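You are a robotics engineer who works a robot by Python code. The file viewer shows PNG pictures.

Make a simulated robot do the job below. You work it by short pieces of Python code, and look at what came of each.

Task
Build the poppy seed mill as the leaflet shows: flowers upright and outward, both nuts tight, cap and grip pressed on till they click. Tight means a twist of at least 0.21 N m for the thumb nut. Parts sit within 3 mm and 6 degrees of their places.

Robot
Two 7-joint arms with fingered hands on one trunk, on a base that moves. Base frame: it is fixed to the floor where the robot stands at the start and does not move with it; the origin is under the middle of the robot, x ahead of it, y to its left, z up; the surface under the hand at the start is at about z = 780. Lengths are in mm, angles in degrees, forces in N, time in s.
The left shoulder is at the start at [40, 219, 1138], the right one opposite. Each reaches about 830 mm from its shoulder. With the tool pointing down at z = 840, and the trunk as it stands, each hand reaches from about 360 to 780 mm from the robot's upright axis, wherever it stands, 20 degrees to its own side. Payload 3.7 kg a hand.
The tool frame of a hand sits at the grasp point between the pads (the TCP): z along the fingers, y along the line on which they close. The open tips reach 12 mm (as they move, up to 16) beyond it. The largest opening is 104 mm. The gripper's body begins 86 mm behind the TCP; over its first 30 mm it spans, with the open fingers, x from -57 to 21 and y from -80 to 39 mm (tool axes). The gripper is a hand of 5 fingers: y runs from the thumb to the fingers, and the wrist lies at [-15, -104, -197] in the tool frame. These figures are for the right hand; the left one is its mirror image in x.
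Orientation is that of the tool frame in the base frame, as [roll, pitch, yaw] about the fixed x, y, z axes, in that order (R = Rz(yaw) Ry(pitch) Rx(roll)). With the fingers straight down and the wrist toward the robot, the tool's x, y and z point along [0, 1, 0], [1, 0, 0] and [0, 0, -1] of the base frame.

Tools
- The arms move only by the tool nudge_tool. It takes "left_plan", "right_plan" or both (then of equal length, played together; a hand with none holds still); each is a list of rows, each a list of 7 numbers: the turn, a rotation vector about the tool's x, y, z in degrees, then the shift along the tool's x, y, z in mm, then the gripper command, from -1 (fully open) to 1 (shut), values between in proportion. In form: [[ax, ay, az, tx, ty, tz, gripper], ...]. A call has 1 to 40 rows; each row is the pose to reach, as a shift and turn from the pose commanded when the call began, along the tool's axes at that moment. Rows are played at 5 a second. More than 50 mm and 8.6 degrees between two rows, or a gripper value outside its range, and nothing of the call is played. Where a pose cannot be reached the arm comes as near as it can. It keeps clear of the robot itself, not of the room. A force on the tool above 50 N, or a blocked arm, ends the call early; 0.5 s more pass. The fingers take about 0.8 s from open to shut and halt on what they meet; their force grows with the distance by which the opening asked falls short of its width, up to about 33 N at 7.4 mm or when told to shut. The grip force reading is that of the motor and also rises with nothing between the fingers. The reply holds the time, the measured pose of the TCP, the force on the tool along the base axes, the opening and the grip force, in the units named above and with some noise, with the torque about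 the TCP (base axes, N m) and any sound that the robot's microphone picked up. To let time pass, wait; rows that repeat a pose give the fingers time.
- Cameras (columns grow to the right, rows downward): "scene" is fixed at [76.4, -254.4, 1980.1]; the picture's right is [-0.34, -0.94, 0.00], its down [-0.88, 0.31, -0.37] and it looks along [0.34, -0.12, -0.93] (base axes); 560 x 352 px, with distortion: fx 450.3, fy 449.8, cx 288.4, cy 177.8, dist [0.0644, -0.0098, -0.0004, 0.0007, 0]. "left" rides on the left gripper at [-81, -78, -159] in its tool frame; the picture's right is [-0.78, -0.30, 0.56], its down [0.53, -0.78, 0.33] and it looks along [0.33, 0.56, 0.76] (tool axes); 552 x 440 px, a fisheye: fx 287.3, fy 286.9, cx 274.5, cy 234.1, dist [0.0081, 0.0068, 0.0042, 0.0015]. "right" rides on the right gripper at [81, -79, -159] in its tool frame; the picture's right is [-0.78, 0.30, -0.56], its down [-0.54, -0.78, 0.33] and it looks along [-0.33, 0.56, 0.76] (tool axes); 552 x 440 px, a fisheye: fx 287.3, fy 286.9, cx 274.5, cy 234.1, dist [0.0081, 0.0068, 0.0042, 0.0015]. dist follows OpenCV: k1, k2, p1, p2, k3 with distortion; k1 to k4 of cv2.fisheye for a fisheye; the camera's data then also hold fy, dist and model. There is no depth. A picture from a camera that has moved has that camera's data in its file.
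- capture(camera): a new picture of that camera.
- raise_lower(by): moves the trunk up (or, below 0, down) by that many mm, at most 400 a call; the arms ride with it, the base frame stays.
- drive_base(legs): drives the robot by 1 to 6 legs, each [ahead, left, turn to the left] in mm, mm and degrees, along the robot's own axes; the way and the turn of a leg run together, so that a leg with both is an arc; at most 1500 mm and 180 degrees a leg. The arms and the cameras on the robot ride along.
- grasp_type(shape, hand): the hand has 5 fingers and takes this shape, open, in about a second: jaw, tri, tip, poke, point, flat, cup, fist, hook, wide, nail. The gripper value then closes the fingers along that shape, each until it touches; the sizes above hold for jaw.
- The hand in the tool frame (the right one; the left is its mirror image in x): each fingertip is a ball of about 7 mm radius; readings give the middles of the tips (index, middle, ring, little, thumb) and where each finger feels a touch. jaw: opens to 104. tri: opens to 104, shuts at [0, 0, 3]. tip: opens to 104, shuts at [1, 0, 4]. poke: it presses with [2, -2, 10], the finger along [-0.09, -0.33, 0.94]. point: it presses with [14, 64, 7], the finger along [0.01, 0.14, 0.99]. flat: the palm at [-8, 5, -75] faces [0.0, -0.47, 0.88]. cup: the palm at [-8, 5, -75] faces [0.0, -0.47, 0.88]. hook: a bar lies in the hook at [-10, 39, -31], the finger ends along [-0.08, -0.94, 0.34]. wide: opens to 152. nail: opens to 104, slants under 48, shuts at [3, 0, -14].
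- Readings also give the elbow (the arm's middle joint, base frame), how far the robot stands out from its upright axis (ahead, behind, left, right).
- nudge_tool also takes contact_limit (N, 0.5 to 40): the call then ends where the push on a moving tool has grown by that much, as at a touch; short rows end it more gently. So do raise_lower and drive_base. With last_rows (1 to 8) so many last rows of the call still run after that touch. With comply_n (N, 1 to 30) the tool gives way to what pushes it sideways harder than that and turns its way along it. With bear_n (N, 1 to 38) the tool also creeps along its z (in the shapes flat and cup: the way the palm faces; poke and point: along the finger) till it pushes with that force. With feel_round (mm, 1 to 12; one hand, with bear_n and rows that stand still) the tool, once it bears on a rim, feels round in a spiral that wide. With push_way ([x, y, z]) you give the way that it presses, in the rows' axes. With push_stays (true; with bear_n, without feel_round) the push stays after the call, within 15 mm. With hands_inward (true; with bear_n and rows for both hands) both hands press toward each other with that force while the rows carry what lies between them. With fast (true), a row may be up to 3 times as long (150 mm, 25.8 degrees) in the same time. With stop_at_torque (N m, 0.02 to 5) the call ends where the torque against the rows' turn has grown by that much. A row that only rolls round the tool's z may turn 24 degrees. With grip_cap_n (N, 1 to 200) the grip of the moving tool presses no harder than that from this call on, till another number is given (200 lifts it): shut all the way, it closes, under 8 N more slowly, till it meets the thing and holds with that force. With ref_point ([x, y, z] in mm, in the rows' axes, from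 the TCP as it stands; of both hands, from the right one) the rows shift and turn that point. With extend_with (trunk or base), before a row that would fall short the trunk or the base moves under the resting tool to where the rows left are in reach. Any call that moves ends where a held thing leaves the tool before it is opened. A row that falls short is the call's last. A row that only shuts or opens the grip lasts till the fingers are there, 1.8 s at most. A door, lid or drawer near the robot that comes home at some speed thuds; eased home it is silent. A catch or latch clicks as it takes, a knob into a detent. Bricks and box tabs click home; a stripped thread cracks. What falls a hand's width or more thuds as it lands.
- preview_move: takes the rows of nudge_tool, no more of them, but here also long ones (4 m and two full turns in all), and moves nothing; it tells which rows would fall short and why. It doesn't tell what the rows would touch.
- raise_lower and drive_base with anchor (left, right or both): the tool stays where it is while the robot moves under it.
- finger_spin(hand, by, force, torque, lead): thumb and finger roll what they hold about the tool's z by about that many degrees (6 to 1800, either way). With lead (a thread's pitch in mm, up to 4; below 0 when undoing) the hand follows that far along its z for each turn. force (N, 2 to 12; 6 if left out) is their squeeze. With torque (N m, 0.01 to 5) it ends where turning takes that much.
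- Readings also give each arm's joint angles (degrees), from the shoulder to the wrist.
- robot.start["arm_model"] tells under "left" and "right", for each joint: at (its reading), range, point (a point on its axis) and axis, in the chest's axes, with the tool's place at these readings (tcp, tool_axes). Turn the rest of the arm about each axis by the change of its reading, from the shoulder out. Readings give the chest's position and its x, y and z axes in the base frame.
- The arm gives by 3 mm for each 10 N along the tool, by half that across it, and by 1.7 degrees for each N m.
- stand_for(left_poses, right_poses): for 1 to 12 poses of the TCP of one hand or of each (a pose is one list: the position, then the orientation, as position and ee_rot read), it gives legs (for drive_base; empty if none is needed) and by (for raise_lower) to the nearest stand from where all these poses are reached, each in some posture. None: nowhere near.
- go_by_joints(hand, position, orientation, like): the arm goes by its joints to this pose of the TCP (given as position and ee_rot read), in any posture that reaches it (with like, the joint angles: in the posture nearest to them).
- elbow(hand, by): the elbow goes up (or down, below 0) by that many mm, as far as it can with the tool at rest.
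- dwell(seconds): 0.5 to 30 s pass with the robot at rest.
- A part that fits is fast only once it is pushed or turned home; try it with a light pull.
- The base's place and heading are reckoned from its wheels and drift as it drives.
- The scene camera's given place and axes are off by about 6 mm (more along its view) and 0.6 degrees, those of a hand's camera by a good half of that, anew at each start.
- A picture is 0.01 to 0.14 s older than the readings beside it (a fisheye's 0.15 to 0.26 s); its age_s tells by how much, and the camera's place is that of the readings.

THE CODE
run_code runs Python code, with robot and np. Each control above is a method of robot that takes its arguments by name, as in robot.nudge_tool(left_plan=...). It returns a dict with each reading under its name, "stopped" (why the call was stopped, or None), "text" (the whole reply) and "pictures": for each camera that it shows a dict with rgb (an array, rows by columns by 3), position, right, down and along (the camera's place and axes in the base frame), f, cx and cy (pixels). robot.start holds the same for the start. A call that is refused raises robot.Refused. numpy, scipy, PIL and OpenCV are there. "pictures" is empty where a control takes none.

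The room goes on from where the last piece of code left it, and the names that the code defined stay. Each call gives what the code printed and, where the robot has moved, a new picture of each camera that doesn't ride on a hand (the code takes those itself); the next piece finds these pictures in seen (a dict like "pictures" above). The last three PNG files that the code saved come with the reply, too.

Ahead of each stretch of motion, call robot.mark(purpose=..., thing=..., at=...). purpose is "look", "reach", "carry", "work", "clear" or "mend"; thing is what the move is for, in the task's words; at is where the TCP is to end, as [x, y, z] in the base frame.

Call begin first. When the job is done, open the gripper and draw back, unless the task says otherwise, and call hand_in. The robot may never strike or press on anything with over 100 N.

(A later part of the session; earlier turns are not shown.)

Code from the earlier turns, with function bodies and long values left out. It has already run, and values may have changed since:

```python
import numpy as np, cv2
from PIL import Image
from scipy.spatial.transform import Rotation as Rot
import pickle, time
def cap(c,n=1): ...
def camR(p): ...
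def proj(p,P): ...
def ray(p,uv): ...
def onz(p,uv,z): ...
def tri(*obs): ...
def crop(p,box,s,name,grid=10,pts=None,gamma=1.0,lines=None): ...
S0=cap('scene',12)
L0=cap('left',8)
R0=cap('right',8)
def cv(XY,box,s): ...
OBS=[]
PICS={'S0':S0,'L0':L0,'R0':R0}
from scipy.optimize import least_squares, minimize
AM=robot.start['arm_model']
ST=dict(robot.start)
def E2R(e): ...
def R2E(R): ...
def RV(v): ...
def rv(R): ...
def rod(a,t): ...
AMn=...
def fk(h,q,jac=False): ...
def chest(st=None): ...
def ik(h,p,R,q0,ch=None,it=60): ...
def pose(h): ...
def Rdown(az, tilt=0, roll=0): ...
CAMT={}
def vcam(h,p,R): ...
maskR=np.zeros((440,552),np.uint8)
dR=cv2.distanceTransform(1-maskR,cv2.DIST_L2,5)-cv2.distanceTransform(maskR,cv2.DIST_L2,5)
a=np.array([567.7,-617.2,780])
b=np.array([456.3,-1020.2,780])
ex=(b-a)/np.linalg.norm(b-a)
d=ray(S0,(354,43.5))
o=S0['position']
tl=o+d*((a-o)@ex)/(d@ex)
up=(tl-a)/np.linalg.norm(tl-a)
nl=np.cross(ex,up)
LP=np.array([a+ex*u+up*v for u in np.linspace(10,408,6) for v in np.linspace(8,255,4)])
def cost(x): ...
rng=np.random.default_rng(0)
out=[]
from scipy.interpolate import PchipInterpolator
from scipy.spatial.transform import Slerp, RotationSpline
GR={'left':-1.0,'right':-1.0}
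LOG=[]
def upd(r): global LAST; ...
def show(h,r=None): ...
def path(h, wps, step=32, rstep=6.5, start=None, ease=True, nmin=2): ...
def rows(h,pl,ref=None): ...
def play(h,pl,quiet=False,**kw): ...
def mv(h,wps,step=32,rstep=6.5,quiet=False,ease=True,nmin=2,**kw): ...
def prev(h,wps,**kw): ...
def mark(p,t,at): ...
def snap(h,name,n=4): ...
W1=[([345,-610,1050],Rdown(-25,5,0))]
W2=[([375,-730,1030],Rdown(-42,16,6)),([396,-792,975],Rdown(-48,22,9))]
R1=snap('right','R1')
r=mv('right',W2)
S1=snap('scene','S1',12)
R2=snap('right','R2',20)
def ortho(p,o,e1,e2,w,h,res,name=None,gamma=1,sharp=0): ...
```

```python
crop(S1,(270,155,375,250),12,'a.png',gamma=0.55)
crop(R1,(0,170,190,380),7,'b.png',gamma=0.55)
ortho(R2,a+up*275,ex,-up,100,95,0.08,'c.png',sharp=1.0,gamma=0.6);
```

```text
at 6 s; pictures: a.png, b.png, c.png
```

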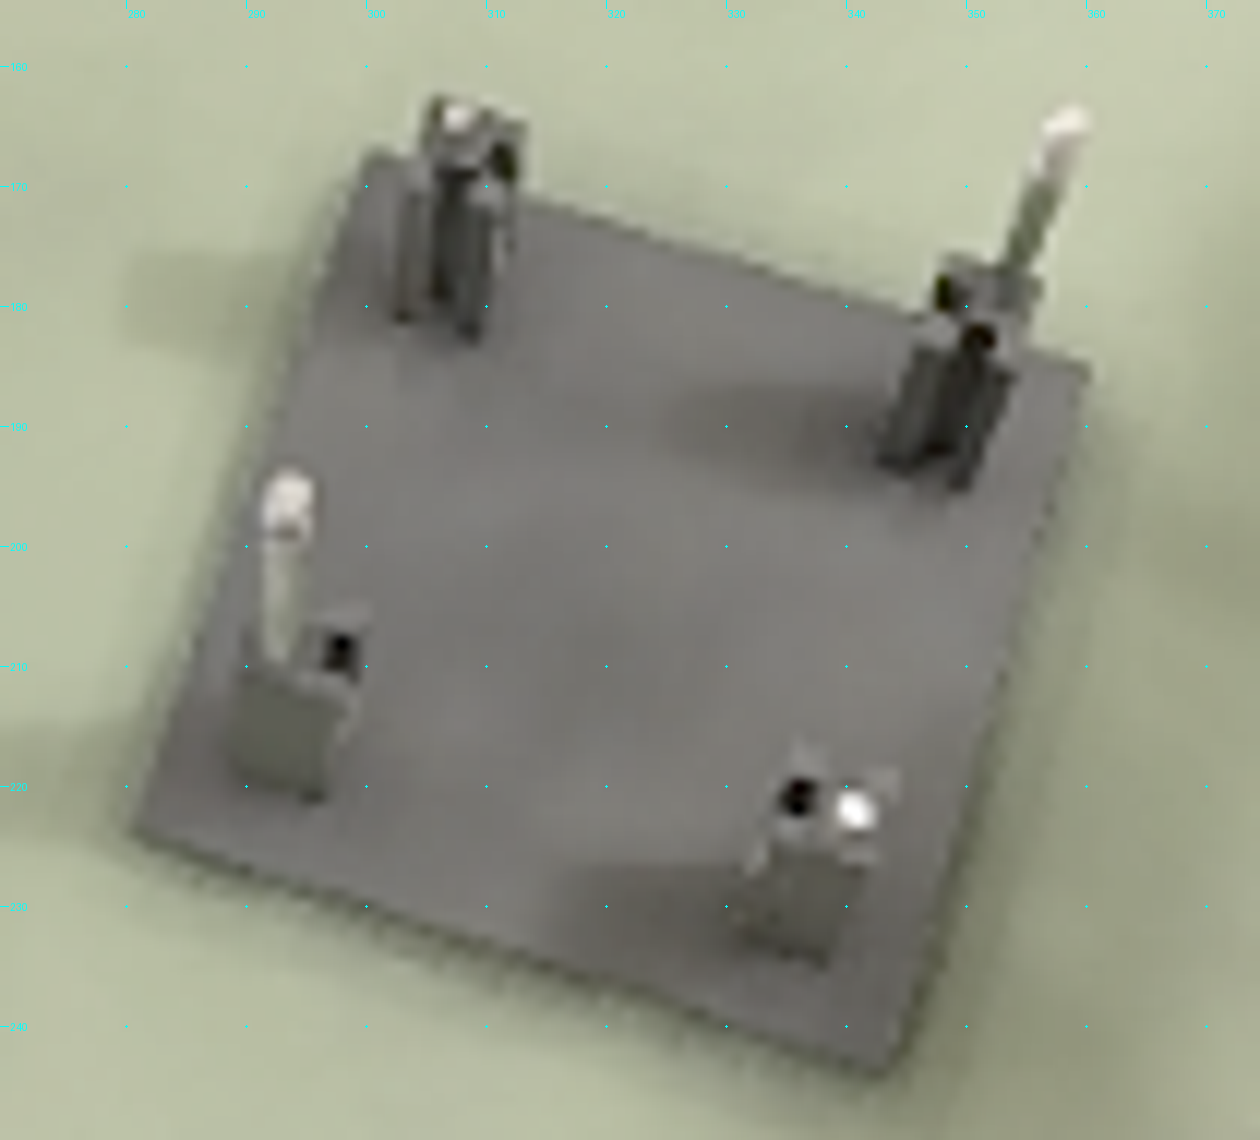

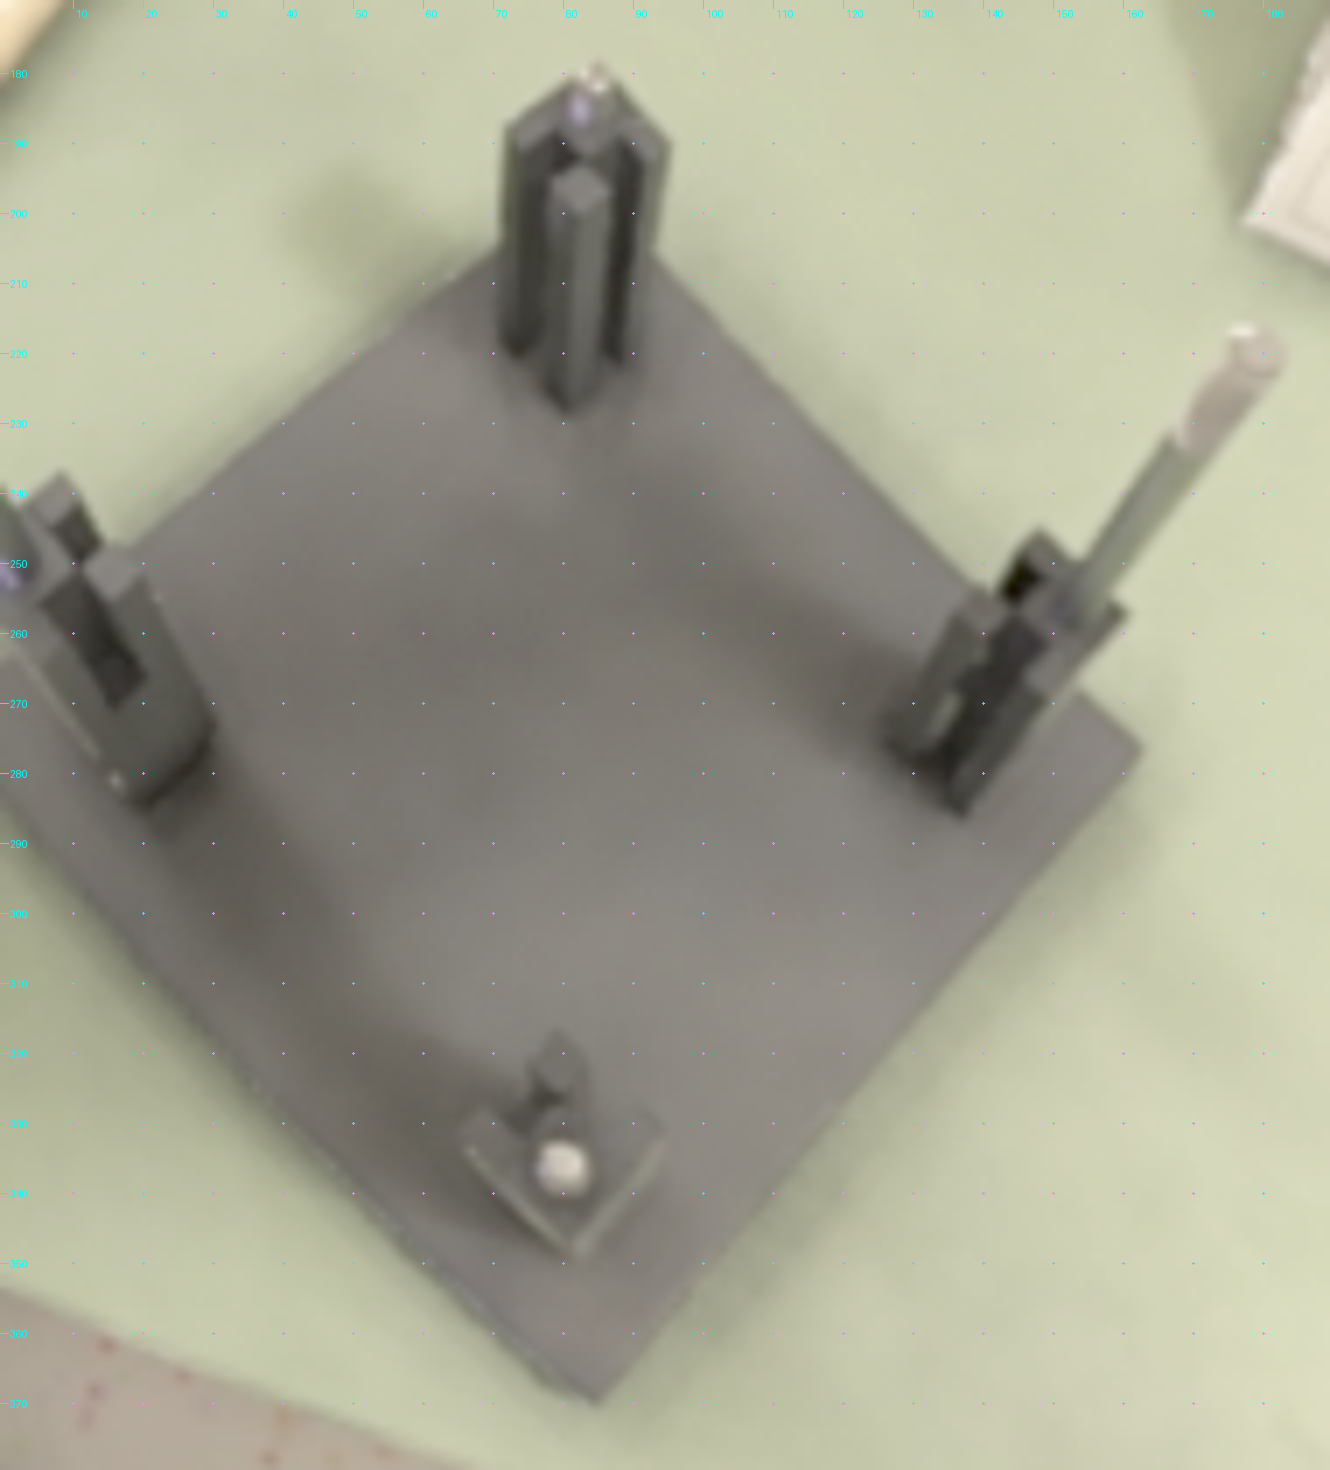

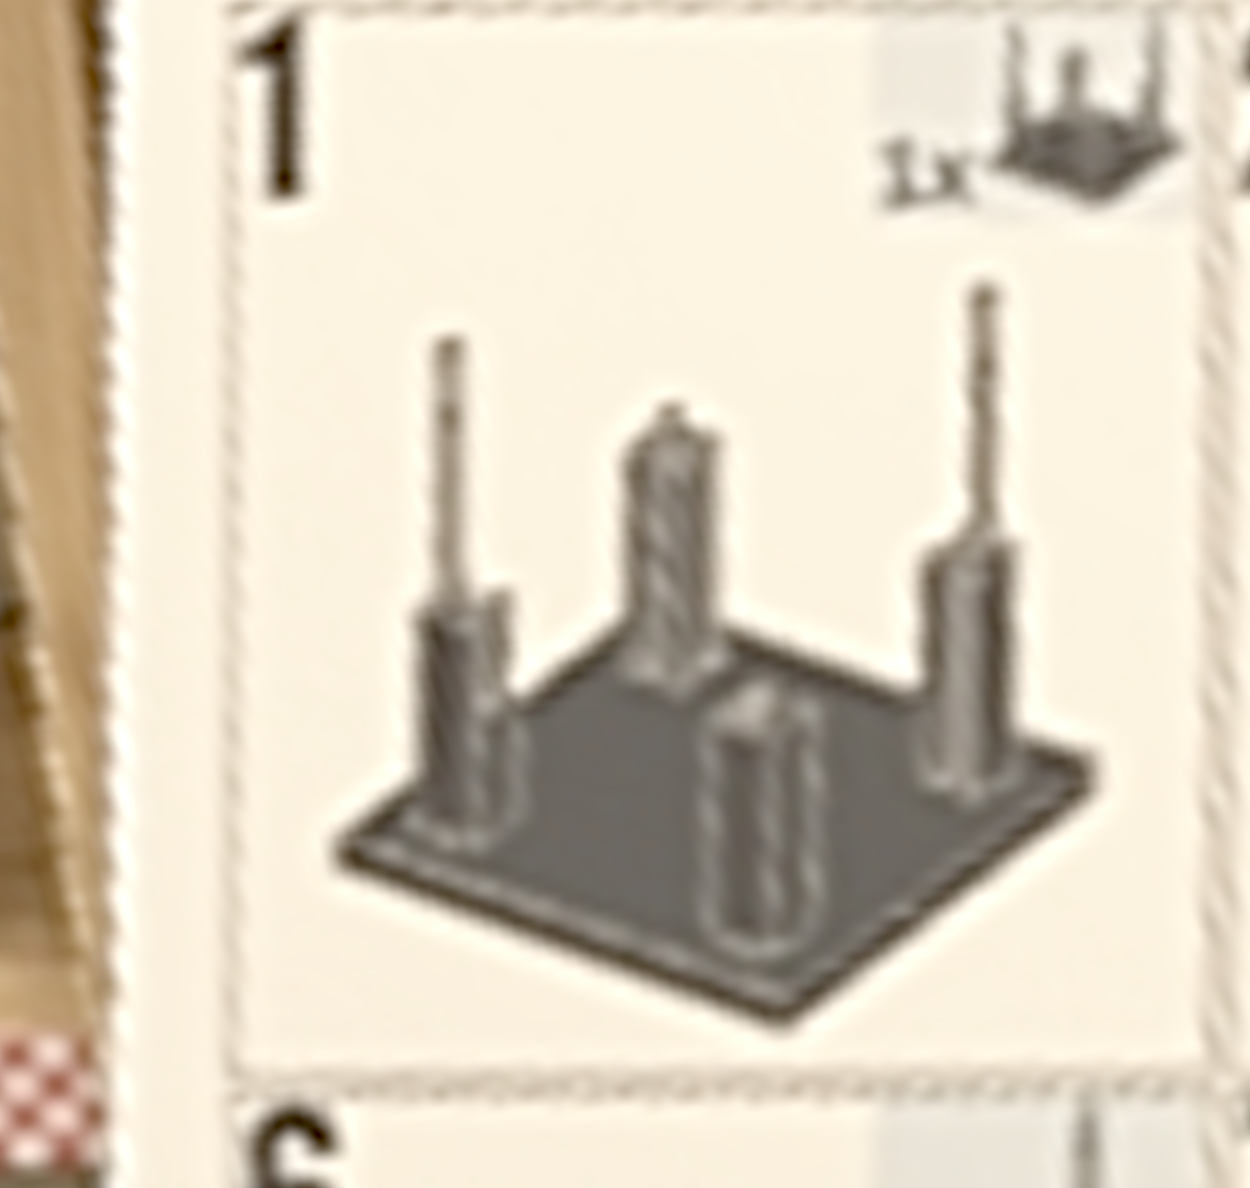

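```python
def add(pic,box,s,d):
    for k,xy in d.items():
        OBS[:]=[o for o in OBS if not(o[0]==pic and o[1]==k)]
        if xy is not None: OBS.append((pic,k,cv(xy,box,s)))
add('S1',(270,155),12,dict(cFL=(130,826),cBL=(370,147),cBR=(1092,366),cFR=(892,1068),rFL=(289,490),rBR=(1067,120),pBL=(459,114),pFR=(853,808)))
add('R1',(0,170),7,dict(cBR=(1145,748),cFR=(597,1402),rBR=(1256,350),pBL=(596,75),pFR=(562,1166)))
add('R0',(170,230),8,dict(cFL=(116,458),cBL=(765,175),rFL=(755,316),pBL=(965,195)))
add('S0',(340,28),9,dict(lTL=(120,141),lTR=(1620,33),lBL=(73,1028),lBR=(1346,935)))
add('R1',(0,0),3,dict(lTL=(823,150),lTR=(1284,549),lBL=(533,604)))
add('R2',(0,0),3,dict(lTL=(168,39),lTR=(1013,353),lBL=(39,849),lBR=(871,863)))
for k in('R0','R1','R2'):
    P=PICS[k];p,R=P['tool'];print(R.T@(P['position']-p),rv((camR(P)@R).T@CAMT['right'][1]),P['position'],P['right'])
CAL={'scene':np.zeros(6),'left':np.zeros(6),'right':np.zeros(6)}
EPO={}   # epoch -> planar correction (dx,dy,dth) reckoned frame -> world
def fix(P,cal=None,extra=None,epo=None):
    cal=cal or CAL;Q=dict(P);d=cal[P['name']].copy()
    if extra is not None: d=d+extra
    C=np.array([P['right'],P['down'],P['along']],float);U,_,Vt=np.linalg.svd(C);C=U@Vt
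    pos=P['position']+C.T@d[:3];C=rodv(d[3:]).T@C
    Q['position']=pos;Q['right'],Q['down'],Q['along']=C;return Q
def rodv(v):
    t=np.linalg.norm(v);return np.eye(3) if t<1e-12 else rod(np.array(v)/t,np.radians(t))
def bundle(OBS,verbose=True):
    names=sorted({o[1] for o in OBS});names=[n for n in names if len({o[0] for o in OBS if o[1]==n})>1]
    obs=[o for o in OBS if o[1] in names];pn=sorted({o[0] for o in obs})
    X0=np.array([tri(*[(fix(PICS[o[0]]),o[2]) for o in obs if o[1]==n])[0] for n in names])
    by={k:([names.index(o[1]) for o in obs if o[0]==k],np.array([o[2] for o in obs if o[0]==k])) for k in pn}
    cams=['scene','left','right']
    def res(x):
        cal={c:x[6*i:6*i+6] for i,c in enumerate(cams)};ex_=x[18:18+6*len(pn)].reshape(-1,6);X=x[18+6*len(pn):].reshape(-1,3);r=[]
        for i,k in enumerate(pn):
            r.append(((proj(fix(PICS[k],cal,ex_[i]),X[by[k][0]])-by[k][1])/0.3).ravel())
            r.append(ex_[i]/(np.array([.3,.3,.3,.05,.05,.05]) if PICS[k]['name']!='scene' else 0.001))
        r.append(cal['scene']/[4,4,7,.4,.4,.4]);r.append(cal['left']/[2,2,3,.25,.25,.25]);r.append(cal['right']/[2,2,3,.25,.25,.25])
        return np.concatenate(r)
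    s=least_squares(res,np.r_[[*CAL['scene'],*CAL['left'],*CAL['right']],np.zeros(6*len(pn)),X0.ravel()],loss='soft_l1',f_scale=2)
    x=s.x;sd=np.sqrt(np.diag(np.linalg.inv(s.jac.T@s.jac)))
    for i,c in enumerate(cams): CAL[c]=x[6*i:6*i+6];print(c,CAL[c],sd[6*i:6*i+6])
    X=x[18+6*len(pn):].reshape(-1,3);PT=dict(zip(names,X))
    if verbose:
        for n in names: print(n,PT[n],[(o[0],round(float(np.linalg.norm(proj(fix(PICS[o[0]]),PT[n])[0]-o[2])),1)) for o in obs if o[1]==n])
    return PT
PT=bundle(OBS)
crop(S1,(150,290,450,352),5,'a.png');crop(R0,(0,250,120,440),5,'b.png')
```

```text
[  80.71  -78.71 -158.59] [ 0.  0. -0.] [ 258.2 -274.7 1238.1] [ 0.3  -0.78  0.56]
[  81.07  -77.99 -159.41] [ 0.25  0.07 -0.05] [ 293.6 -496.7 1204. ] [-0.1  -0.81  0.58]
[  81.36  -76.91 -159.99] [ 0.21  0.16 -0.17] [ 348.2 -653.4 1103. ] [-0.56 -0.65  0.51]
scene [  3.65  -0.21 -15.58   0.06   0.14  -0.21] [3.25 3.01 2.68 0.15 0.16 0.12]
left [ 0.93 -1.92 -2.02  0.14  0.22  0.01] [1.78 1.78 2.28 0.2  0.21 0.14]
right [-1.6  -0.83  0.39 -0.13  0.15 -0.25] [1.4  1.36 1.89 0.14 0.14 0.14]
blk [ 456.41 -175.31  802.86] [('S0', 0.4), ('L0', 0.0), ('R0', 0.3)]
br_far [ 738.69 -152.68  790.44] [('S0', 0.1), ('L0', 0.1), ('R0', 0.2)]
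br_mid [ 649.04 -145.16  790.55] [('S0', 0.1), ('L0', 0.1), ('R0', 0.2)]
br_near [ 560.32 -137.87  788.71] [('S0', 0.0), ('L0', 0.1), ('R0', 0.2)]
cBL [ 534.09 -462.49  795.79] [('S1', 0.1), ('R0', 0.2)]
cBR [ 423.01 -602.7   799.25] [('S1', 0.1), ('R1', 0.4)]
cFL [ 390.26 -351.56  806.94] [('S1', 0.2), ('R0', 0.3)]
cFR [ 283.34 -495.    797.48] [('S1', 0.1), ('R1', 0.5)]
crhub [664.78 -55.1  797.49] [('S0', 0.1), ('L0', 0.2), ('R0', 0.3)]
fl1 [858.18  60.63 829.6 ] [('S0', 0.2), ('L0', 0.2), ('R0', 0.2)]
fl2 [822.54 -59.93 832.43] [('S0', 0.1), ('L0', 0.1), ('R0', 0.2)]
fl3 [ 790.76 -180.4   831.17] [('S0', 0.1), ('L0', 0.1), ('R0', 0.2)]
lBL [ 571.66 -626.29  777.74] [('S0', 0.4), ('R1', 0.6), ('R2', 0.3)]
lBR [  455.92 -1029.11   788.8 ] [('S0', 0.3), ('R2', 0.3)]
lTL [ 716.97 -665.07 1042.17] [('S0', 0.3), ('R1', 0.6), ('R2', 0.4)]
lTR [  602.34 -1070.82  1046.12] [('S0', 0.1), ('R1', 0.7), ('R2', 0.4)]
nut1 [764.47 -59.21 794.11] [('S0', 0.2), ('L0', 0.2), ('R0', 0.1)]
nut2 [ 438.89 -263.04  796.08] [('S0', 0.1), ('R0', 0.2)]
pBL [ 500.54 -467.18  885.58] [('S1', 0.4), ('R1', 0.6), ('R0', 0.2)]
pFR [ 318.83 -489.38  896.11] [('S1', 0.5), ('R1', 0.4)]
rBR [ 421.52 -567.2   978.73] [('S1', 0.1), ('R1', 0.4)]
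rFL [ 399.09 -389.78  979.92] [('S1', 0.2), ('R0', 0.1)]
sp1 [701.21 -59.84 847.1 ] [('S0', 0.1), ('L0', 0.2), ('R0', 0.3)]
sp2 [583.17 -71.04 846.69] [('S0', 0.3), ('L0', 0.1), ('R0', 0.1)]
tp_fl [661.02 141.45 787.  ] [('S0', 0.2), ('L0', 0.0), ('R0', 0.2)]
tp_fr [627.48  19.38 786.64] [('S0', 0.2), ('L0', 0.2), ('R0', 0.3)]
tp_nl [539.21 176.21 785.2 ] [('S0', 0.2), ('R0', 0.2)]
tp_nr [505.19  52.68 787.01] [('S0', 0.0), ('L0', 0.0), ('R0', 0.2)]
wash [521.1  -55.88 782.85] [('S0', 0.2), ('L0', 0.0), ('R0', 0.2)]
at 6 s; pictures: a.png, b.png
```

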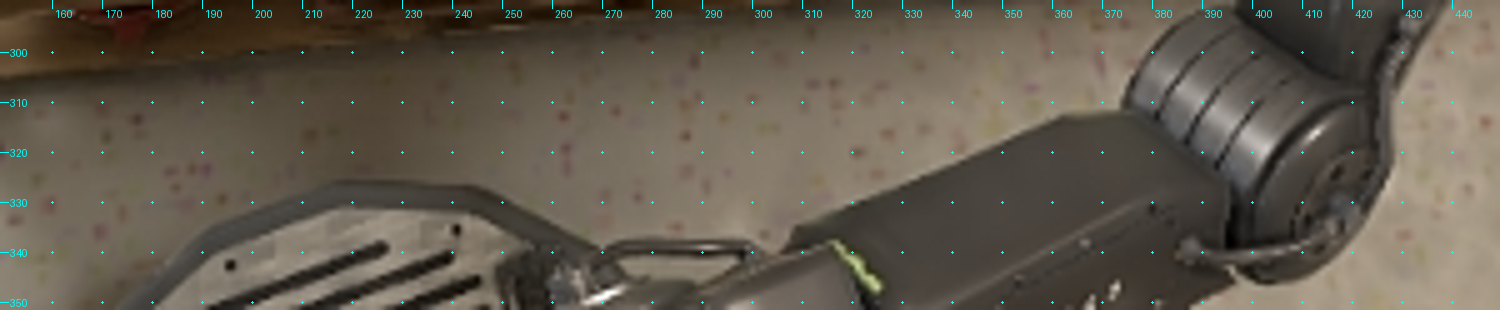

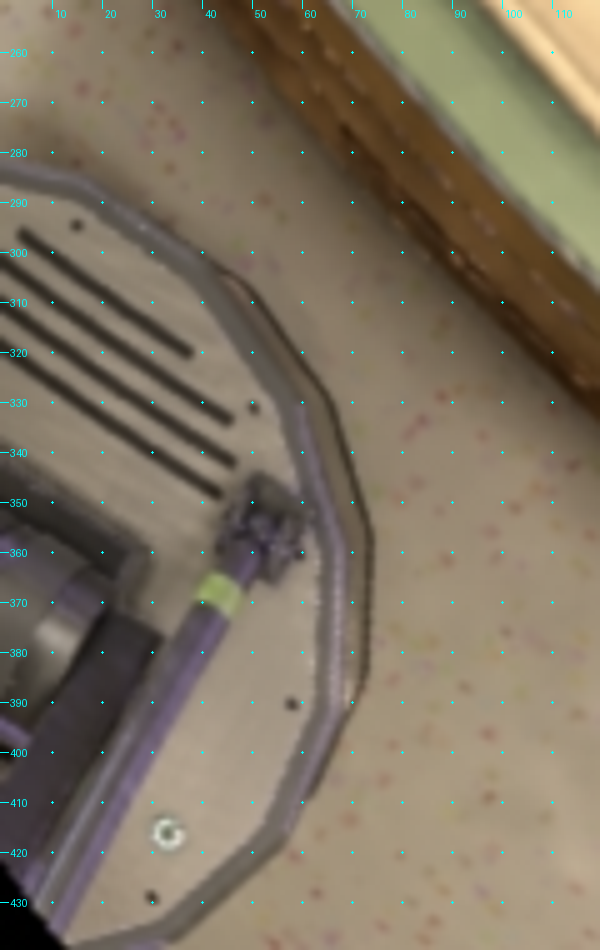

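```python
fS=fix(S1);fR=fix(R0)
for s_,r_ in(((195.6,342.5),(14.8,294.6)),((241,335.4),(50.3,331.2))): X,e=tri((fS,s_),(fR,r_));print(X,e)
zb=X[2]
for uv in[(0,283),(16,286),(40,300),(49,305),(66,329),(74,357),(73,386),(57,419),(33,437)]:
    q=onz(fR,uv,zb);print(q,np.hypot(*q[:2]))
e1=onz(fS,(37,281),778);e2=onz(fS,(559,233),778);print(e1,e2)
ts=(e1-e2)/np.linalg.norm(e1-e2);td=np.cross(ts,[0,0,1]);print(td,np.degrees(np.arctan2(td[1],td[0])),e1@td)
TAZ=np.degrees(np.arctan2(td[1],td[0]))
M=(PT['rBR']+PT['rFL'])/2;dg=PT['rBR']-PT['rFL'];MAZ=np.degrees(np.arctan2(dg[1],dg[0]))+45;print(M,MAZ,np.linalg.norm(dg)/2**.5)
def Rz(a): return RV([0,0,a])
def mill(f,l,z): return np.r_[M[:2],0]+Rz(MAZ)@np.array([f,l,0])+[0,0,z]   # f: toward the back, l: toward the left
def best_ik(h,p,R,ch,n=5):
    rng=np.random.default_rng(1);best=None
    for i in range(n):
        q0=np.array([30,40,0,70,0,0,0.])+rng.normal(size=7)*[15,15,30,15,70,40,70]
        q,e,mg=ik(h,p,R,q0,ch,it=40)
        sc=(-e if e>0.5 else mg)
        if best is None or sc>best[0]: best=(sc,q)
    return best
KP={'w1':([858,61,850],TAZ),'w2':([822,-60,850],TAZ),'lin':([758,-303,815],TAZ),'deck':([583,98,805],TAZ),'nut2':([439,-263,795],TAZ),
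'Lw':(mill(0,62,920),MAZ-90),'Rw':(mill(0,-62,920),MAZ+90),'Bw':(mill(62,0,920),MAZ+180),'F':(mill(-62,0,870),MAZ),'top':(mill(0,0,1050),MAZ)}
t0=time.time()
for h,d,s,hd in[('left',0,-60,-45),('left',40,-80,-40),('left',40,-150,-30),('right',40,0,30),('right',40,50,15),('right',40,-50,40)]:
    c=td*d+ts*s+[0,0,1100];ch=(c,Rz(TAZ+hd))
    print(h,d,s,hd,{k:int(best_ik(h,p,Rdown(az),ch,3)[0]) for k,(p,az) in KP.items()},round(time.time()-t0))
```

```text
[226.43  40.81 224.66] [0.32, 0.37]
[ 193.36 -122.68  226.58] [0.34, 0.4]
[226.72 104.68 226.58] 249.7162451119769
[250.95  51.22 226.58] 256.12018311024974
[259.77 -44.03 226.58] 263.4712229584459
[262.98 -78.62 226.58] 274.47661240896423
[ 226.92 -165.81  226.58] 281.0470766214045
[ 160.66 -229.61  226.58] 280.2367086474093
[  73.75 -265.83  226.58] 275.86968818350056
[ -52.13 -261.19  226.58] 266.34199010251336
[-146.89 -213.62  226.58] 259.24698972306794
[465.87 294.99 778.  ] [  122.42 -1059.49   778.  ]
[ 0.97 -0.25  0.  ] -14.228309545560878 379.07526028841687
[ 410.31 -478.49  979.33] -37.79480125126332 126.45117790375053
left 0 -60 -45 {'w1': 45, 'w2': 41, 'lin': 38, 'deck': 21, 'nut2': 9, 'Lw': 29, 'Rw': -151, 'Bw': -165, 'F': 6, 'top': -2} 1
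left 40 -80 -40 {'w1': 51, 'w2': 38, 'lin': 33, 'deck': 17, 'nut2': 9, 'Lw': 30, 'Rw': -115, 'Bw': -150, 'F': 5, 'top': -41} 1
left 40 -150 -30 {'w1': 33, 'w2': 41, 'lin': 37, 'deck': 27, 'nut2': 10, 'Lw': 28, 'Rw': -211, 'Bw': -97, 'F': 3, 'top': 0} 2
right 40 0 30 {'w1': -146, 'w2': 20, 'lin': 37, 'deck': 11, 'nut2': -1, 'Lw': 14, 'Rw': 14, 'Bw': 15, 'F': -6, 'top': 8} 3
right 40 50 15 {'w1': -228, 'w2': -39, 'lin': 39, 'deck': 9, 'nut2': 9, 'Lw': 10, 'Rw': 18, 'Bw': -34, 'F': 10, 'top': 7} 3
right 40 -50 40 {'w1': -167, 'w2': 31, 'lin': 33, 'deck': 12, 'nut2': -31, 'Lw': 17, 'Rw': 7, 'Bw': 18, 'F': -49, 'top': 12} 4
at 6 s; pictures: none, as the robot has not moved
```

```python
def ikm(h,p,R,ch,q0=None):
    best=None
    for q0_ in ([q0] if q0 is not None else [])+[[20,60,30,80,50,-80,0],[50,60,0,70,60,-80,100],[50,60,0,70,60,-80,-100],[60,90,-20,60,80,-90,0]]:
        q,e,mg=ik(h,p,R,q0_,ch,it=45);sc=-e if e>0.5 else mg
        if best is None or sc>best[0]: best=(sc,q)
        if sc>20: break
    return best
print(Rdown(0,0,30)@np.array([-15,-104,-197]))
KP={'w1':([858,61,860],TAZ,0),'w1r':([858,61,860],TAZ,25),'w2':([822,-60,860],TAZ,0),'lin':([758,-303,815],TAZ,0),'deck':([583,98,805],10,0),'drw':([750,100,810],10,0),'cap':([820,85,790],15,0),'nut2':([439,-263,795],-10,0),'blk':([456,-175,795],0,0),
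'Lw':(mill(0,62,960),MAZ-90,0),'Lw0':(mill(0,62,868),MAZ-90,0),'Rw':(mill(0,-62,960),MAZ+90,0),'Bw':(mill(62,0,960),MAZ+180,0),'Bw0':(mill(62,0,868),MAZ+180,0),'Bwr':(mill(62,0,868),MAZ+180,25),'F':(mill(-62,0,870),MAZ,0),'F2':(mill(-130,0,820),MAZ,0),'top':(mill(0,0,1060),MAZ,0),'FL':(mill(-63,63,1000),MAZ,0)}
t0=time.time()
print(list(KP))
for d,s,hd,z in[(40,0,30,1138),(40,60,35,1138),(40,100,45,1138),(40,140,50,1138),(40,180,60,1138),(20,140,60,1138),(40,100,45,1080),(40,100,45,1200),(40,140,55,1080)]:
    c=td*d+ts*s+[0,0,z];ch=(c,Rz(TAZ+hd))
    print((d,s,hd,z),{k:int(ikm('right',p,Rdown(az,0,ro),ch)[0]) for k,(p,az,ro) in KP.items()},round(time.time()-t0))
```

```text
[-104.   -111.49  163.11]
['w1', 'w1r', 'w2', 'lin', 'deck', 'drw', 'cap', 'nut2', 'blk', 'Lw', 'Lw0', 'Rw', 'Bw', 'Bw0', 'Bwr', 'F', 'F2', 'top', 'FL']
(40, 0, 30, 1138) {'w1': -221, 'w1r': -105, 'w2': 14, 'lin': 45, 'deck': 26, 'drw': 20, 'cap': -77, 'nut2': 5, 'blk': 7, 'Lw': 14, 'Lw0': 14, 'Rw': 21, 'Bw': -70, 'Bw0': 1, 'Bwr': -21, 'F': 1, 'F2': -45, 'top': 16, 'FL': -9} 3
(40, 60, 35, 1138) {'w1': -723, 'w1r': 34, 'w2': 39, 'lin': 45, 'deck': 22, 'drw': 37, 'cap': 21, 'nut2': 4, 'blk': 2, 'Lw': 20, 'Lw0': 18, 'Rw': 17, 'Bw': -29, 'Bw0': 2, 'Bwr': -28, 'F': 10, 'F2': 3, 'top': 8, 'FL': 4} 5
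(40, 100, 45, 1138) {'w1': 39, 'w1r': 49, 'w2': 33, 'lin': 45, 'deck': 20, 'drw': 36, 'cap': 50, 'nut2': 7, 'blk': 1, 'Lw': 16, 'Lw0': 21, 'Rw': 10, 'Bw': -53, 'Bw0': -47, 'Bwr': 6, 'F': 20, 'F2': 13, 'top': 3, 'FL': 8} 6
(40, 140, 50, 1138) {'w1': 33, 'w1r': 46, 'w2': 33, 'lin': 44, 'deck': 15, 'drw': 35, 'cap': 47, 'nut2': 13, 'blk': 4, 'Lw': 15, 'Lw0': 19, 'Rw': 4, 'Bw': -48, 'Bw0': -75, 'Bwr': -21, 'F': 25, 'F2': 19, 'top': 6, 'FL': 11} 8
(40, 180, 60, 1138) {'w1': 30, 'w1r': 43, 'w2': 32, 'lin': 42, 'deck': 6, 'drw': 35, 'cap': 45, 'nut2': 18, 'blk': 12, 'Lw': 12, 'Lw0': 10, 'Rw': -175, 'Bw': -158, 'Bw0': -130, 'Bwr': -78, 'F': 22, 'F2': 18, 'top': 3, 'FL': 10} 10
(20, 140, 60, 1138) {'w1': 33, 'w1r': 46, 'w2': 34, 'lin': 44, 'deck': 12, 'drw': 36, 'cap': 48, 'nut2': 18, 'blk': 8, 'Lw': 13, 'Lw0': 12, 'Rw': -55, 'Bw': -117, 'Bw0': -147, 'Bwr': -55, 'F': 22, 'F2': 17, 'top': 1, 'FL': 8} 12
(40, 100, 45, 1080) {'w1': 32, 'w1r': 42, 'w2': 27, 'lin': 39, 'deck': 19, 'drw': 30, 'cap': 43, 'nut2': 1, 'blk': -41, 'Lw': 11, 'Lw0': 19, 'Rw': 8, 'Bw': -102, 'Bw0': -92, 'Bwr': 4, 'F': 18, 'F2': 9, 'top': 3, 'FL': 2} 14
(40, 100, 45, 1200) {'w1': 39, 'w1r': 48, 'w2': 41, 'lin': 53, 'deck': 30, 'drw': 45, 'cap': 46, 'nut2': 15, 'blk': 10, 'Lw': 23, 'Lw0': 16, 'Rw': 9, 'Bw': -62, 'Bw0': -7, 'Bwr': 5, 'F': 24, 'F2': 12, 'top': 10, 'FL': 10} 16
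(40, 140, 55, 1080) {'w1': 25, 'w1r': 38, 'w2': 27, 'lin': 35, 'deck': 7, 'drw': 29, 'cap': 40, 'nut2': 10, 'blk': -9, 'Lw': 12, 'Lw0': 14, 'Rw': -33, 'Bw': -149, 'Bw0': -73, 'Bwr': -38, 'F': 17, 'F2': 20, 'top': -3, 'FL': 1} 18
at 6 s; pictures: none, as the robot has not moved
```

```python
def rodN(a,t):
    K=np.array([[0,-a[2],a[1]],[a[2],0,-a[0]],[-a[1],a[0],0]]);t=np.asarray(t)[...,None,None]
    return np.eye(3)+np.sin(t)*K+(1-np.cos(t))*(K@K)
def sub1(a,u,v):
    up_=u-(u@a)[...,None]*a;vp=v-(v@a)[...,None]*a
    return np.arctan2(np.cross(up_,vp)@a,(up_*vp).sum(-1))
def dec3(Rs,a1,a2,a3):
    v=Rs@a3;c=a1@a2;n=np.cross(a1,a2)
    al=(c*(a2@a3)-v@a1)/(c*c-1);be=(c*(v@a1)-a2@a3)/(c*c-1)
    g=np.sqrt(np.maximum(0,1-al**2-be**2-2*al*be*c)/(n@n));out=[]
    for sg in(1,-1):
        z=al[:,None]*a1+be[:,None]*a2+sg*g[:,None]*n
        t2=sub1(a2,np.broadcast_to(a3,z.shape),z);t1=sub1(a1,z,v)
        R3=np.swapaxes(rodN(a1,t1)@rodN(a2,t2),1,2)@Rs;w=np.cross(a3,a2)
        t3=sub1(a3,np.broadcast_to(w,z.shape),R3@w);out.append(np.stack([t1,t2,t3],1))
    return out
PSI=np.radians(np.arange(0,360,4))
def aik(h,p,R,ch=None,full=False):
    c,Rc=ch or chest();p=Rc.T@(np.array(p)-c);R=Rc.T@R;m=AMn[h];ax=m['ax'];S=m['pt'][1];W0=m['pt'][5];E0=m['pt'][3]
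    Rt=R@m['R'].T;W=p+Rt@(W0-m['tcp']);D=np.linalg.norm(W-S)
    t4=np.radians(np.linspace(2,144,143)-m['at'][3]);V=rodN(ax[3],t4)@(W0-E0)+E0-S;L=np.linalg.norm(V,axis=1);i0=L.argmax()
    if D>L[i0]: return (-(D-L[i0])-100,None,D)
    if D<L[-1]: return (-500,None,D)
    t=np.interp(-D,-L[i0:],t4[i0:]);R4=rod(ax[3],t);v=(R4@(W0-E0)+E0-S)/D;u=(W-S)/D
    n=np.cross(v,u);Rm=rod(n/np.linalg.norm(n),np.arctan2(np.linalg.norm(n),v@u))
    Rs=rodN(u,PSI)@Rm;el=S+Rs@(E0-S);Rw=np.swapaxes(Rs@R4,1,2)@Rt
    Q=[np.c_[A,np.full(len(PSI),t),B] for A in dec3(Rs,*ax[:3]) for B in dec3(Rw,*ax[4:])]
    Q=(np.degrees(np.concatenate(Q))+m['at']+180)%360-180;el=np.tile(el,(4,1))@Rc.T+c
    mg=np.minimum(Q-m['rg'][:,0],m['rg'][:,1]-Q).min(1)
    if h=='right': mg=np.where(Q[:,5]<0,mg,-99)
    mg=np.where(el[:,2]>900,mg,-99)
    i=mg.argmax()
    if full: return mg,Q,el
    return mg[i],Q[i],D,el[i]
print(aik('right',*pose('right')),ST['right_joint angles'])
KP={'w1':([858,61,870],TAZ,0),'w2':([822,-60,870],TAZ,0),'deck':([583,98,805],10,0),'nut2':([439,-263,795],-10,0),'blk':([456,-175,795],0,0),
'Lw':(mill(0,62,960),MAZ-90,0),'Rw':(mill(0,-62,960),MAZ+90,0),'Rw0':(mill(0,-62,868),MAZ+90,0),'Bw':(mill(62,0,960),MAZ+180,0),'Bw0':(mill(62,0,868),MAZ+180,0),'Bw25':(mill(62,0,960),MAZ+180,25),'Bw40':(mill(62,0,960),MAZ+180,40),'F':(mill(-62,0,870),MAZ,0),'F2':(mill(-130,0,820),MAZ,0),'top':(mill(0,0,1060),MAZ,0),'FL':(mill(-63,63,1000),MAZ,0)}
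for z in(1138,1220):
  for d,s,hd in[(40,0,30),(40,30,35),(40,60,35),(40,60,45),(40,100,45),(40,60,55),(20,80,55)]:
    c=td*d+ts*s+[0,0,z];ch=(c,Rz(TAZ+hd))
    print((d,s,hd,z),{k:int(aik('right',p,Rdown(az,0,ro),ch)[0]) for k,(p,az,ro) in KP.items()})
```

```text
(np.float64(60.58395604773682), array([ -2.39,  63.31,  43.34,  71.05,  47.25, -54.42,  10.25]), np.float64(519.9637833179728), array([  49.05, -510.02, 1006.77])) [2.7, 60.5, 44.8, 71.7, 43.8, -57.8, 6.8]
(40, 0, 30, 1138) {'w1': -171, 'w2': 17, 'deck': 43, 'nut2': 5, 'blk': 7, 'Lw': 15, 'Rw': 21, 'Rw0': 24, 'Bw': 12, 'Bw0': 17, 'Bw25': 12, 'Bw40': 7, 'F': 1, 'F2': -500, 'top': 16, 'FL': -500}
(40, 30, 35, 1138) {'w1': -134, 'w2': 44, 'deck': 43, 'nut2': 3, 'blk': 3, 'Lw': 22, 'Rw': 17, 'Rw0': 23, 'Bw': 11, 'Bw0': 17, 'Bw25': 12, 'Bw40': 11, 'F': 5, 'F2': -500, 'top': 20, 'FL': 0}
(40, 60, 35, 1138) {'w1': -116, 'w2': 51, 'deck': 38, 'nut2': 4, 'blk': 2, 'Lw': 27, 'Rw': 19, 'Rw0': 23, 'Bw': 8, 'Bw0': 14, 'Bw25': 11, 'Bw40': 10, 'F': 10, 'F2': 3, 'top': 24, 'FL': 4}
(40, 60, 45, 1138) {'w1': 34, 'w2': 51, 'deck': 29, 'nut2': 3, 'blk': -500, 'Lw': 31, 'Rw': 22, 'Rw0': 21, 'Bw': 9, 'Bw0': 15, 'Bw25': 14, 'Bw40': 14, 'F': 12, 'F2': 6, 'top': 26, 'FL': 4}
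(40, 100, 45, 1138) {'w1': 47, 'w2': 51, 'deck': 23, 'nut2': 7, 'blk': 1, 'Lw': 35, 'Rw': 19, 'Rw0': 14, 'Bw': 3, 'Bw0': 9, 'Bw25': 13, 'Bw40': 12, 'F': 20, 'F2': 13, 'top': 33, 'FL': 11}
(40, 60, 55, 1138) {'w1': 49, 'w2': 51, 'deck': 22, 'nut2': 4, 'blk': -500, 'Lw': 30, 'Rw': 9, 'Rw0': 5, 'Bw': 8, 'Bw0': 15, 'Bw25': 16, 'Bw40': 15, 'F': 17, 'F2': 11, 'top': 30, 'FL': 8}
(20, 80, 55, 1138) {'w1': 50, 'w2': 53, 'deck': 22, 'nut2': 9, 'blk': 2, 'Lw': 37, 'Rw': 7, 'Rw0': 8, 'Bw': 0, 'Bw0': 2, 'Bw25': 11, 'Bw40': 11, 'F': 22, 'F2': 16, 'top': 32, 'FL': 13}
(40, 0, 30, 1220) {'w1': -184, 'w2': -111, 'deck': 41, 'nut2': 16, 'blk': 18, 'Lw': 15, 'Rw': 24, 'Rw0': 26, 'Bw': 16, 'Bw0': 16, 'Bw25': 8, 'Bw40': 1, 'F': 9, 'F2': 6, 'top': 12, 'FL': -500}
(40, 30, 35, 1220) {'w1': -148, 'w2': 34, 'deck': 47, 'nut2': 15, 'blk': 15, 'Lw': 24, 'Rw': 23, 'Rw0': 23, 'Bw': 17, 'Bw0': 17, 'Bw25': 12, 'Bw40': 5, 'F': 12, 'F2': 9, 'top': 15, 'FL': -500}
(40, 60, 35, 1220) {'w1': -131, 'w2': 42, 'deck': 47, 'nut2': 16, 'blk': 14, 'Lw': 28, 'Rw': 24, 'Rw0': 23, 'Bw': 14, 'Bw0': 14, 'Bw25': 11, 'Bw40': 4, 'F': 17, 'F2': 13, 'top': 20, 'FL': 3}
(40, 60, 45, 1220) {'w1': 19, 'w2': 58, 'deck': 39, 'nut2': 15, 'blk': 11, 'Lw': 33, 'Rw': 21, 'Rw0': 15, 'Bw': 15, 'Bw0': 13, 'Bw25': 15, 'Bw40': 16, 'F': 19, 'F2': 16, 'top': 22, 'FL': 3}
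(40, 100, 45, 1220) {'w1': 38, 'w2': 59, 'deck': 33, 'nut2': 18, 'blk': 13, 'Lw': 36, 'Rw': 14, 'Rw0': 16, 'Bw': 9, 'Bw0': -105, 'Bw25': 13, 'Bw40': 11, 'F': 26, 'F2': 21, 'top': 29, 'FL': 10}
(40, 60, 55, 1220) {'w1': 45, 'w2': 58, 'deck': 31, 'nut2': 16, 'blk': 10, 'Lw': 32, 'Rw': 4, 'Rw0': 11, 'Bw': 14, 'Bw0': 4, 'Bw25': 18, 'Bw40': 17, 'F': 23, 'F2': 18, 'top': 26, 'FL': 6}
(20, 80, 55, 1220) {'w1': 41, 'w2': 61, 'deck': 31, 'nut2': 19, 'blk': 14, 'Lw': 38, 'Rw': 6, 'Rw0': 18, 'Bw': 3, 'Bw0': -114, 'Bw25': 12, 'Bw40': 11, 'F': 28, 'F2': 24, 'top': 32, 'FL': 12}
at 6 s; pictures: none, as the robot has not moved
```

```python
KP={'w1':([858,61,870],TAZ,0),'w1r':([858,61,870],TAZ,25),'w2':([822,-60,870],TAZ,0),'lin':([758,-303,815],TAZ,0),'cap':([820,85,790],15,0),'deck':([583,98,805],10,0),'nut2':([439,-263,795],-80,0),'blk':([456,-175,795],-70,0),
'Lw':(mill(0,62,960),MAZ-90,0),'Lwr':(mill(0,62,960),MAZ-90,25),'Rw':(mill(0,-62,960),MAZ+90,0),'Rw0':(mill(0,-62,868),MAZ+90,0),'Bw':(mill(62,0,960),MAZ+180,0),'Bw0':(mill(62,0,868),MAZ+180,0),'Bw25':(mill(62,0,960),MAZ+180,25),'F':(mill(-62,0,870),MAZ,0),'F2':(mill(-130,0,820),MAZ,0),'top':(mill(0,0,1060),-90,0),'FL':(mill(-63,63,1000),-100,0)}
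for z in(1138,1220):
  for d,s,hd in[(40,-120,-35),(40,-150,-45),(40,-200,-45),(40,-150,-55),(40,-200,-55),(40,-150,-65),(40,-200,-65),(40,-150,-75),(0,-120,-65)]:
    c=td*d+ts*s+[0,0,z];ch=(c,Rz(TAZ+hd))
    print((d,s,hd,z),{k:int(aik('left',p,Rdown(az,0,ro),ch)[0]) for k,(p,az,ro) in KP.items()})
```

```text
(40, -120, -35, 1138) {'w1': 45, 'w1r': 59, 'w2': 66, 'lin': 58, 'cap': 60, 'deck': 20, 'nut2': 17, 'blk': 11, 'Lw': 49, 'Lwr': 35, 'Rw': 3, 'Rw0': 4, 'Bw': -158, 'Bw0': -161, 'Bw25': -130, 'F': 31, 'F2': 23, 'top': 49, 'FL': 30}
(40, -150, -45, 1138) {'w1': 41, 'w1r': 58, 'w2': 49, 'lin': 60, 'cap': 52, 'deck': 24, 'nut2': 10, 'blk': 8, 'Lw': 43, 'Lwr': 23, 'Rw': 12, 'Rw0': 16, 'Bw': -2, 'Bw0': -102, 'Bw25': 13, 'F': 16, 'F2': 10, 'top': 34, 'FL': 18}
(40, -200, -45, 1138) {'w1': 15, 'w1r': 50, 'w2': 49, 'lin': 64, 'cap': 46, 'deck': 33, 'nut2': 10, 'blk': 11, 'Lw': 38, 'Lwr': 18, 'Rw': 14, 'Rw0': 17, 'Bw': 8, 'Bw0': 15, 'Bw25': 17, 'F': 8, 'F2': 1, 'top': 28, 'FL': 13}
(40, -150, -55, 1138) {'w1': 40, 'w1r': 52, 'w2': 45, 'lin': 59, 'cap': 48, 'deck': 27, 'nut2': 7, 'blk': 6, 'Lw': 35, 'Lwr': 15, 'Rw': 12, 'Rw0': 16, 'Bw': 10, 'Bw0': 15, 'Bw25': 19, 'F': 8, 'F2': 3, 'top': 26, 'FL': 11}
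(40, -200, -55, 1138) {'w1': -102, 'w1r': 49, 'w2': 44, 'lin': 53, 'cap': 44, 'deck': 36, 'nut2': 8, 'blk': 11, 'Lw': 30, 'Lwr': 12, 'Rw': 13, 'Rw0': 16, 'Bw': 13, 'Bw0': 19, 'Bw25': 19, 'F': 0, 'F2': -500, 'top': 20, 'FL': 7}
(40, -150, -65, 1138) {'w1': 29, 'w1r': 49, 'w2': 48, 'lin': 44, 'cap': 42, 'deck': 32, 'nut2': 5, 'blk': 8, 'Lw': 29, 'Lwr': 10, 'Rw': 12, 'Rw0': 16, 'Bw': 12, 'Bw0': 19, 'Bw25': 20, 'F': 1, 'F2': -500, 'top': 19, 'FL': 5}
(40, -200, -65, 1138) {'w1': -117, 'w1r': 44, 'w2': 50, 'lin': 46, 'cap': 35, 'deck': 42, 'nut2': 8, 'blk': 13, 'Lw': 25, 'Lwr': 7, 'Rw': 11, 'Rw0': 16, 'Bw': 16, 'Bw0': 20, 'Bw25': 26, 'F': -500, 'F2': -500, 'top': 14, 'FL': 3}
(40, -150, -75, 1138) {'w1': -104, 'w1r': 40, 'w2': 53, 'lin': 44, 'cap': 43, 'deck': 28, 'nut2': 6, 'blk': 11, 'Lw': 24, 'Lwr': 6, 'Rw': 12, 'Rw0': 15, 'Bw': 20, 'Bw0': 19, 'Bw25': 29, 'F': -500, 'F2': -500, 'top': 14, 'FL': 2}
(0, -120, -65, 1138) {'w1': 15, 'w1r': 49, 'w2': 43, 'lin': 52, 'cap': 46, 'deck': 32, 'nut2': 11, 'blk': 11, 'Lw': 40, 'Lwr': 20, 'Rw': 10, 'Rw0': 15, 'Bw': 5, 'Bw0': 12, 'Bw25': 14, 'F': 10, 'F2': 3, 'top': 30, 'FL': 15}
(40, -120, -35, 1220) {'w1': 35, 'w1r': 51, 'w2': 59, 'lin': 51, 'cap': 47, 'deck': 30, 'nut2': 28, 'blk': 22, 'Lw': 56, 'Lwr': 37, 'Rw': 4, 'Rw0': -105, 'Bw': -160, 'Bw0': -175, 'Bw25': -134, 'F': 35, 'F2': 29, 'top': 45, 'FL': 29}
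(40, -150, -45, 1220) {'w1': 30, 'w1r': 52, 'w2': 57, 'lin': 65, 'cap': 45, 'deck': 32, 'nut2': 21, 'blk': 19, 'Lw': 44, 'Lwr': 24, 'Rw': 16, 'Rw0': 18, 'Bw': -100, 'Bw0': -117, 'Bw25': 18, 'F': 23, 'F2': 19, 'top': 30, 'FL': 17}
(40, -200, -45, 1220) {'w1': -112, 'w1r': 40, 'w2': 54, 'lin': 67, 'cap': 28, 'deck': 34, 'nut2': 21, 'blk': 22, 'Lw': 39, 'Lwr': 20, 'Rw': 17, 'Rw0': 20, 'Bw': 14, 'Bw0': 17, 'Bw25': 22, 'F': 14, 'F2': 12, 'top': 23, 'FL': 12}
(40, -150, -55, 1220) {'w1': 28, 'w1r': 53, 'w2': 50, 'lin': 68, 'cap': 44, 'deck': 31, 'nut2': 18, 'blk': 18, 'Lw': 36, 'Lwr': 17, 'Rw': 16, 'Rw0': 19, 'Bw': 15, 'Bw0': 19, 'Bw25': 25, 'F': 15, 'F2': 13, 'top': 22, 'FL': 9}
(40, -200, -55, 1220) {'w1': -117, 'w1r': 40, 'w2': 51, 'lin': 63, 'cap': 23, 'deck': 38, 'nut2': 19, 'blk': 22, 'Lw': 32, 'Lwr': 14, 'Rw': 16, 'Rw0': 20, 'Bw': 19, 'Bw0': 23, 'Bw25': 26, 'F': 7, 'F2': 6, 'top': 16, 'FL': 6}
(40, -150, -65, 1220) {'w1': 10, 'w1r': 49, 'w2': 45, 'lin': 53, 'cap': 38, 'deck': 39, 'nut2': 17, 'blk': 19, 'Lw': 30, 'Lwr': 12, 'Rw': 15, 'Rw0': 20, 'Bw': 18, 'Bw0': 24, 'Bw25': 26, 'F': 8, 'F2': 7, 'top': 15, 'FL': 4}
(40, -200, -65, 1220) {'w1': -131, 'w1r': 33, 'w2': 46, 'lin': 51, 'cap': -105, 'deck': 46, 'nut2': 19, 'blk': 24, 'Lw': 26, 'Lwr': 9, 'Rw': 15, 'Rw0': 20, 'Bw': 19, 'Bw0': 27, 'Bw25': 25, 'F': 1, 'F2': 2, 'top': 10, 'FL': 1}
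(40, -150, -75, 1220) {'w1': -118, 'w1r': 41, 'w2': 43, 'lin': 48, 'cap': 22, 'deck': 41, 'nut2': 18, 'blk': 22, 'Lw': 26, 'Lwr': 8, 'Rw': 14, 'Rw0': 20, 'Bw': 19, 'Bw0': 27, 'Bw25': 26, 'F': 2, 'F2': 3, 'top': 9, 'FL': 0}
(0, -120, -65, 1220) {'w1': -112, 'w1r': 39, 'w2': 50, 'lin': 63, 'cap': 27, 'deck': 40, 'nut2': 22, 'blk': 22, 'Lw': 41, 'Lwr': 22, 'Rw': 14, 'Rw0': 19, 'Bw': 11, 'Bw0': 13, 'Bw25': 20, 'F': 17, 'F2': 14, 'top': 26, 'FL': 14}
at 6 s; pictures: none, as the robot has not moved
```

```python
def aik2(h,p,R,ch=None):
    o=aik(h,p,R,ch,full=True)
    if o[1] is None: return o[0],None,None
    mg,Q,el=o
    if h=='left': mg=np.where(Q[:,5]>0,mg,-99)
    i=mg.argmax();return round(mg[i]),Q[i].round(),el[i].round()
SD,SS,SH=40,-170,-50
c=td*SD+ts*SS+[0,0,1185];chA=(c,Rz(TAZ+SH));print(c,TAZ+SH)
for k,(p,az,ro) in KP.items(): print(k,*aik2('left',p,Rdown(az,0,ro),chA))
for az in range(-230,160,30): print(az,*aik2('left',mill(62,0,1000),Rdown(az),chA))
ch2=(td*SD+ts*SS+[0,0,1138],chA[1])
print(aik2('left',*pose('left'),ch2),aik2('right',*pose('right'),ch2))
ch2=(td*SD+ts*SS+[0,0,1138],np.eye(3))
print(aik2('left',*pose('left'),ch2),aik2('right',*pose('right'),ch2))
```

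```text
[  -3.01 -174.62 1185.  ] -64.22830954556088
w1 27 [ 55.  67. 118.  29. 133.  60. 118.] [ 517.  -56. 1116.]
w1r 37 [ 70.  49. 110.  55. 127.  43.  99.] [ 518. -164. 1112.]
w2 38 [-21. 109. -52.  66.  20.  11. 129.] [ 506.  -19. 1263.]
lin 36 [  79.   78. -110.   77. -128.   40. -104.] [ 523.  -51. 1162.]
cap 26 [ 49.  52. 121.  49. 135.  47. 137.] [ 504. -118. 1059.]
deck 23 [137.  68. 104. 110. 141.  51.  39.] [ 516.  -48. 1256.]
nut2 15 [ 81.  -5. 131. 129. 143.  99.  26.] [ 335. -400. 1124.]
blk 14 [150.  67. 125. 130. 122.  41. -31.] [ 509.  -42. 1274.]
Lw 35 [ 101.   76. -109.  107.  -65.   53.  137.] [ 527.  -66. 1197.]
Lwr 18 [  25.   80.  -29.  126. -105.   49.  150.] [ 511.  -16. 1135.]
Rw 15 [ 110.   14. -128.   79.  -69.  100.  -11.] [ 397. -354. 1280.]
Rw0 20 [  97.   13. -127.   75.  -77.   95.   -8.] [ 399. -369. 1213.]
Bw 12 [ 102.   25. -131.   46.  -34.  103.   37.] [ 448. -321. 1231.]
Bw0 17 [  90.   23. -129.   39.  -37.   98.   33.] [ 440. -335. 1171.]
Bw25 21 [ 102.   39. -126.   56.  -27.   93.   23.] [ 492. -259. 1225.]
F 13 [  76.   52. -102.  131. -147.   92.  -69.] [ 516. -191. 1131.]
F2 9 [  74.   43. -117.  135. -155.   97.  -51.] [ 497. -232. 1110.]
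top 20 [ -44.  116.   50.  119.  -90.   50. -152.] [ 514.  -96. 1285.]
FL 10 [-13. 137. -10. 133. -48.   6. 162.] [ 440.  -83. 1405.]
-230 7 [ 107.   21. -139.   45.  -31.  108.   26.] [ 429. -333. 1261.]
-200 17 [ 107.   31. -129.   52.  -30.   98.   55.] [ 467. -291. 1253.]
-170 33 [ 104.   45. -113.   66.  -38.   82.   87.] [ 505. -228. 1234.]
-140 48 [ 98.  58. -99.  83. -55.  66. 122.] [ 525. -169. 1206.]
-110 18 [-48. 128.  31.  98. -46.  32. 148.] [ 502. -153. 1310.]
-80 29 [ 111.   63. -114.  110. -104.   51. -143.] [ 526. -128. 1234.]
-50 30 [  80.   58.  -75.  114. -127.   84. -112.] [ 525. -163. 1158.]
-20 28 [ 111.   46. -115.  109. -115.   87.  -72.] [ 504. -215. 1261.]
10 21 [ 117.   33. -126.   98.  -98.   93.  -47.] [ 466. -268. 1298.]
40 16 [ 116.   24. -130.   82.  -80.   99.  -30.] [ 436. -306. 1302.]
70 11 [ 113.   18. -136.   66.  -61.  104.  -15.] [ 416. -332. 1293.]
100 7 [109. -16. 139.  51.  26. 103. -34.] [ 272. -413. 1274.]
130 7 [ 107.   21. -139.   45.  -31.  108.   26.] [ 429. -333. 1261.]
(23, array([145.,  19.,  68., 121.,  86.,  61.,  85.]), array([ 393., -206., 1383.])) (21, array([ 87.,  -2., -89.,  42.,  56., -34.,  46.]), array([ -17., -575., 1123.]))
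(42, array([ 115.,   43., -102.,   91., -100.,   70., -130.]), array([ 259.,  249., 1237.])) (32, array([-23.,  57.,  46., 112.,  32., -68.,  46.]), array([ -13., -667.,  987.]))
at 6 s; pictures: none, as the robot has not moved
```

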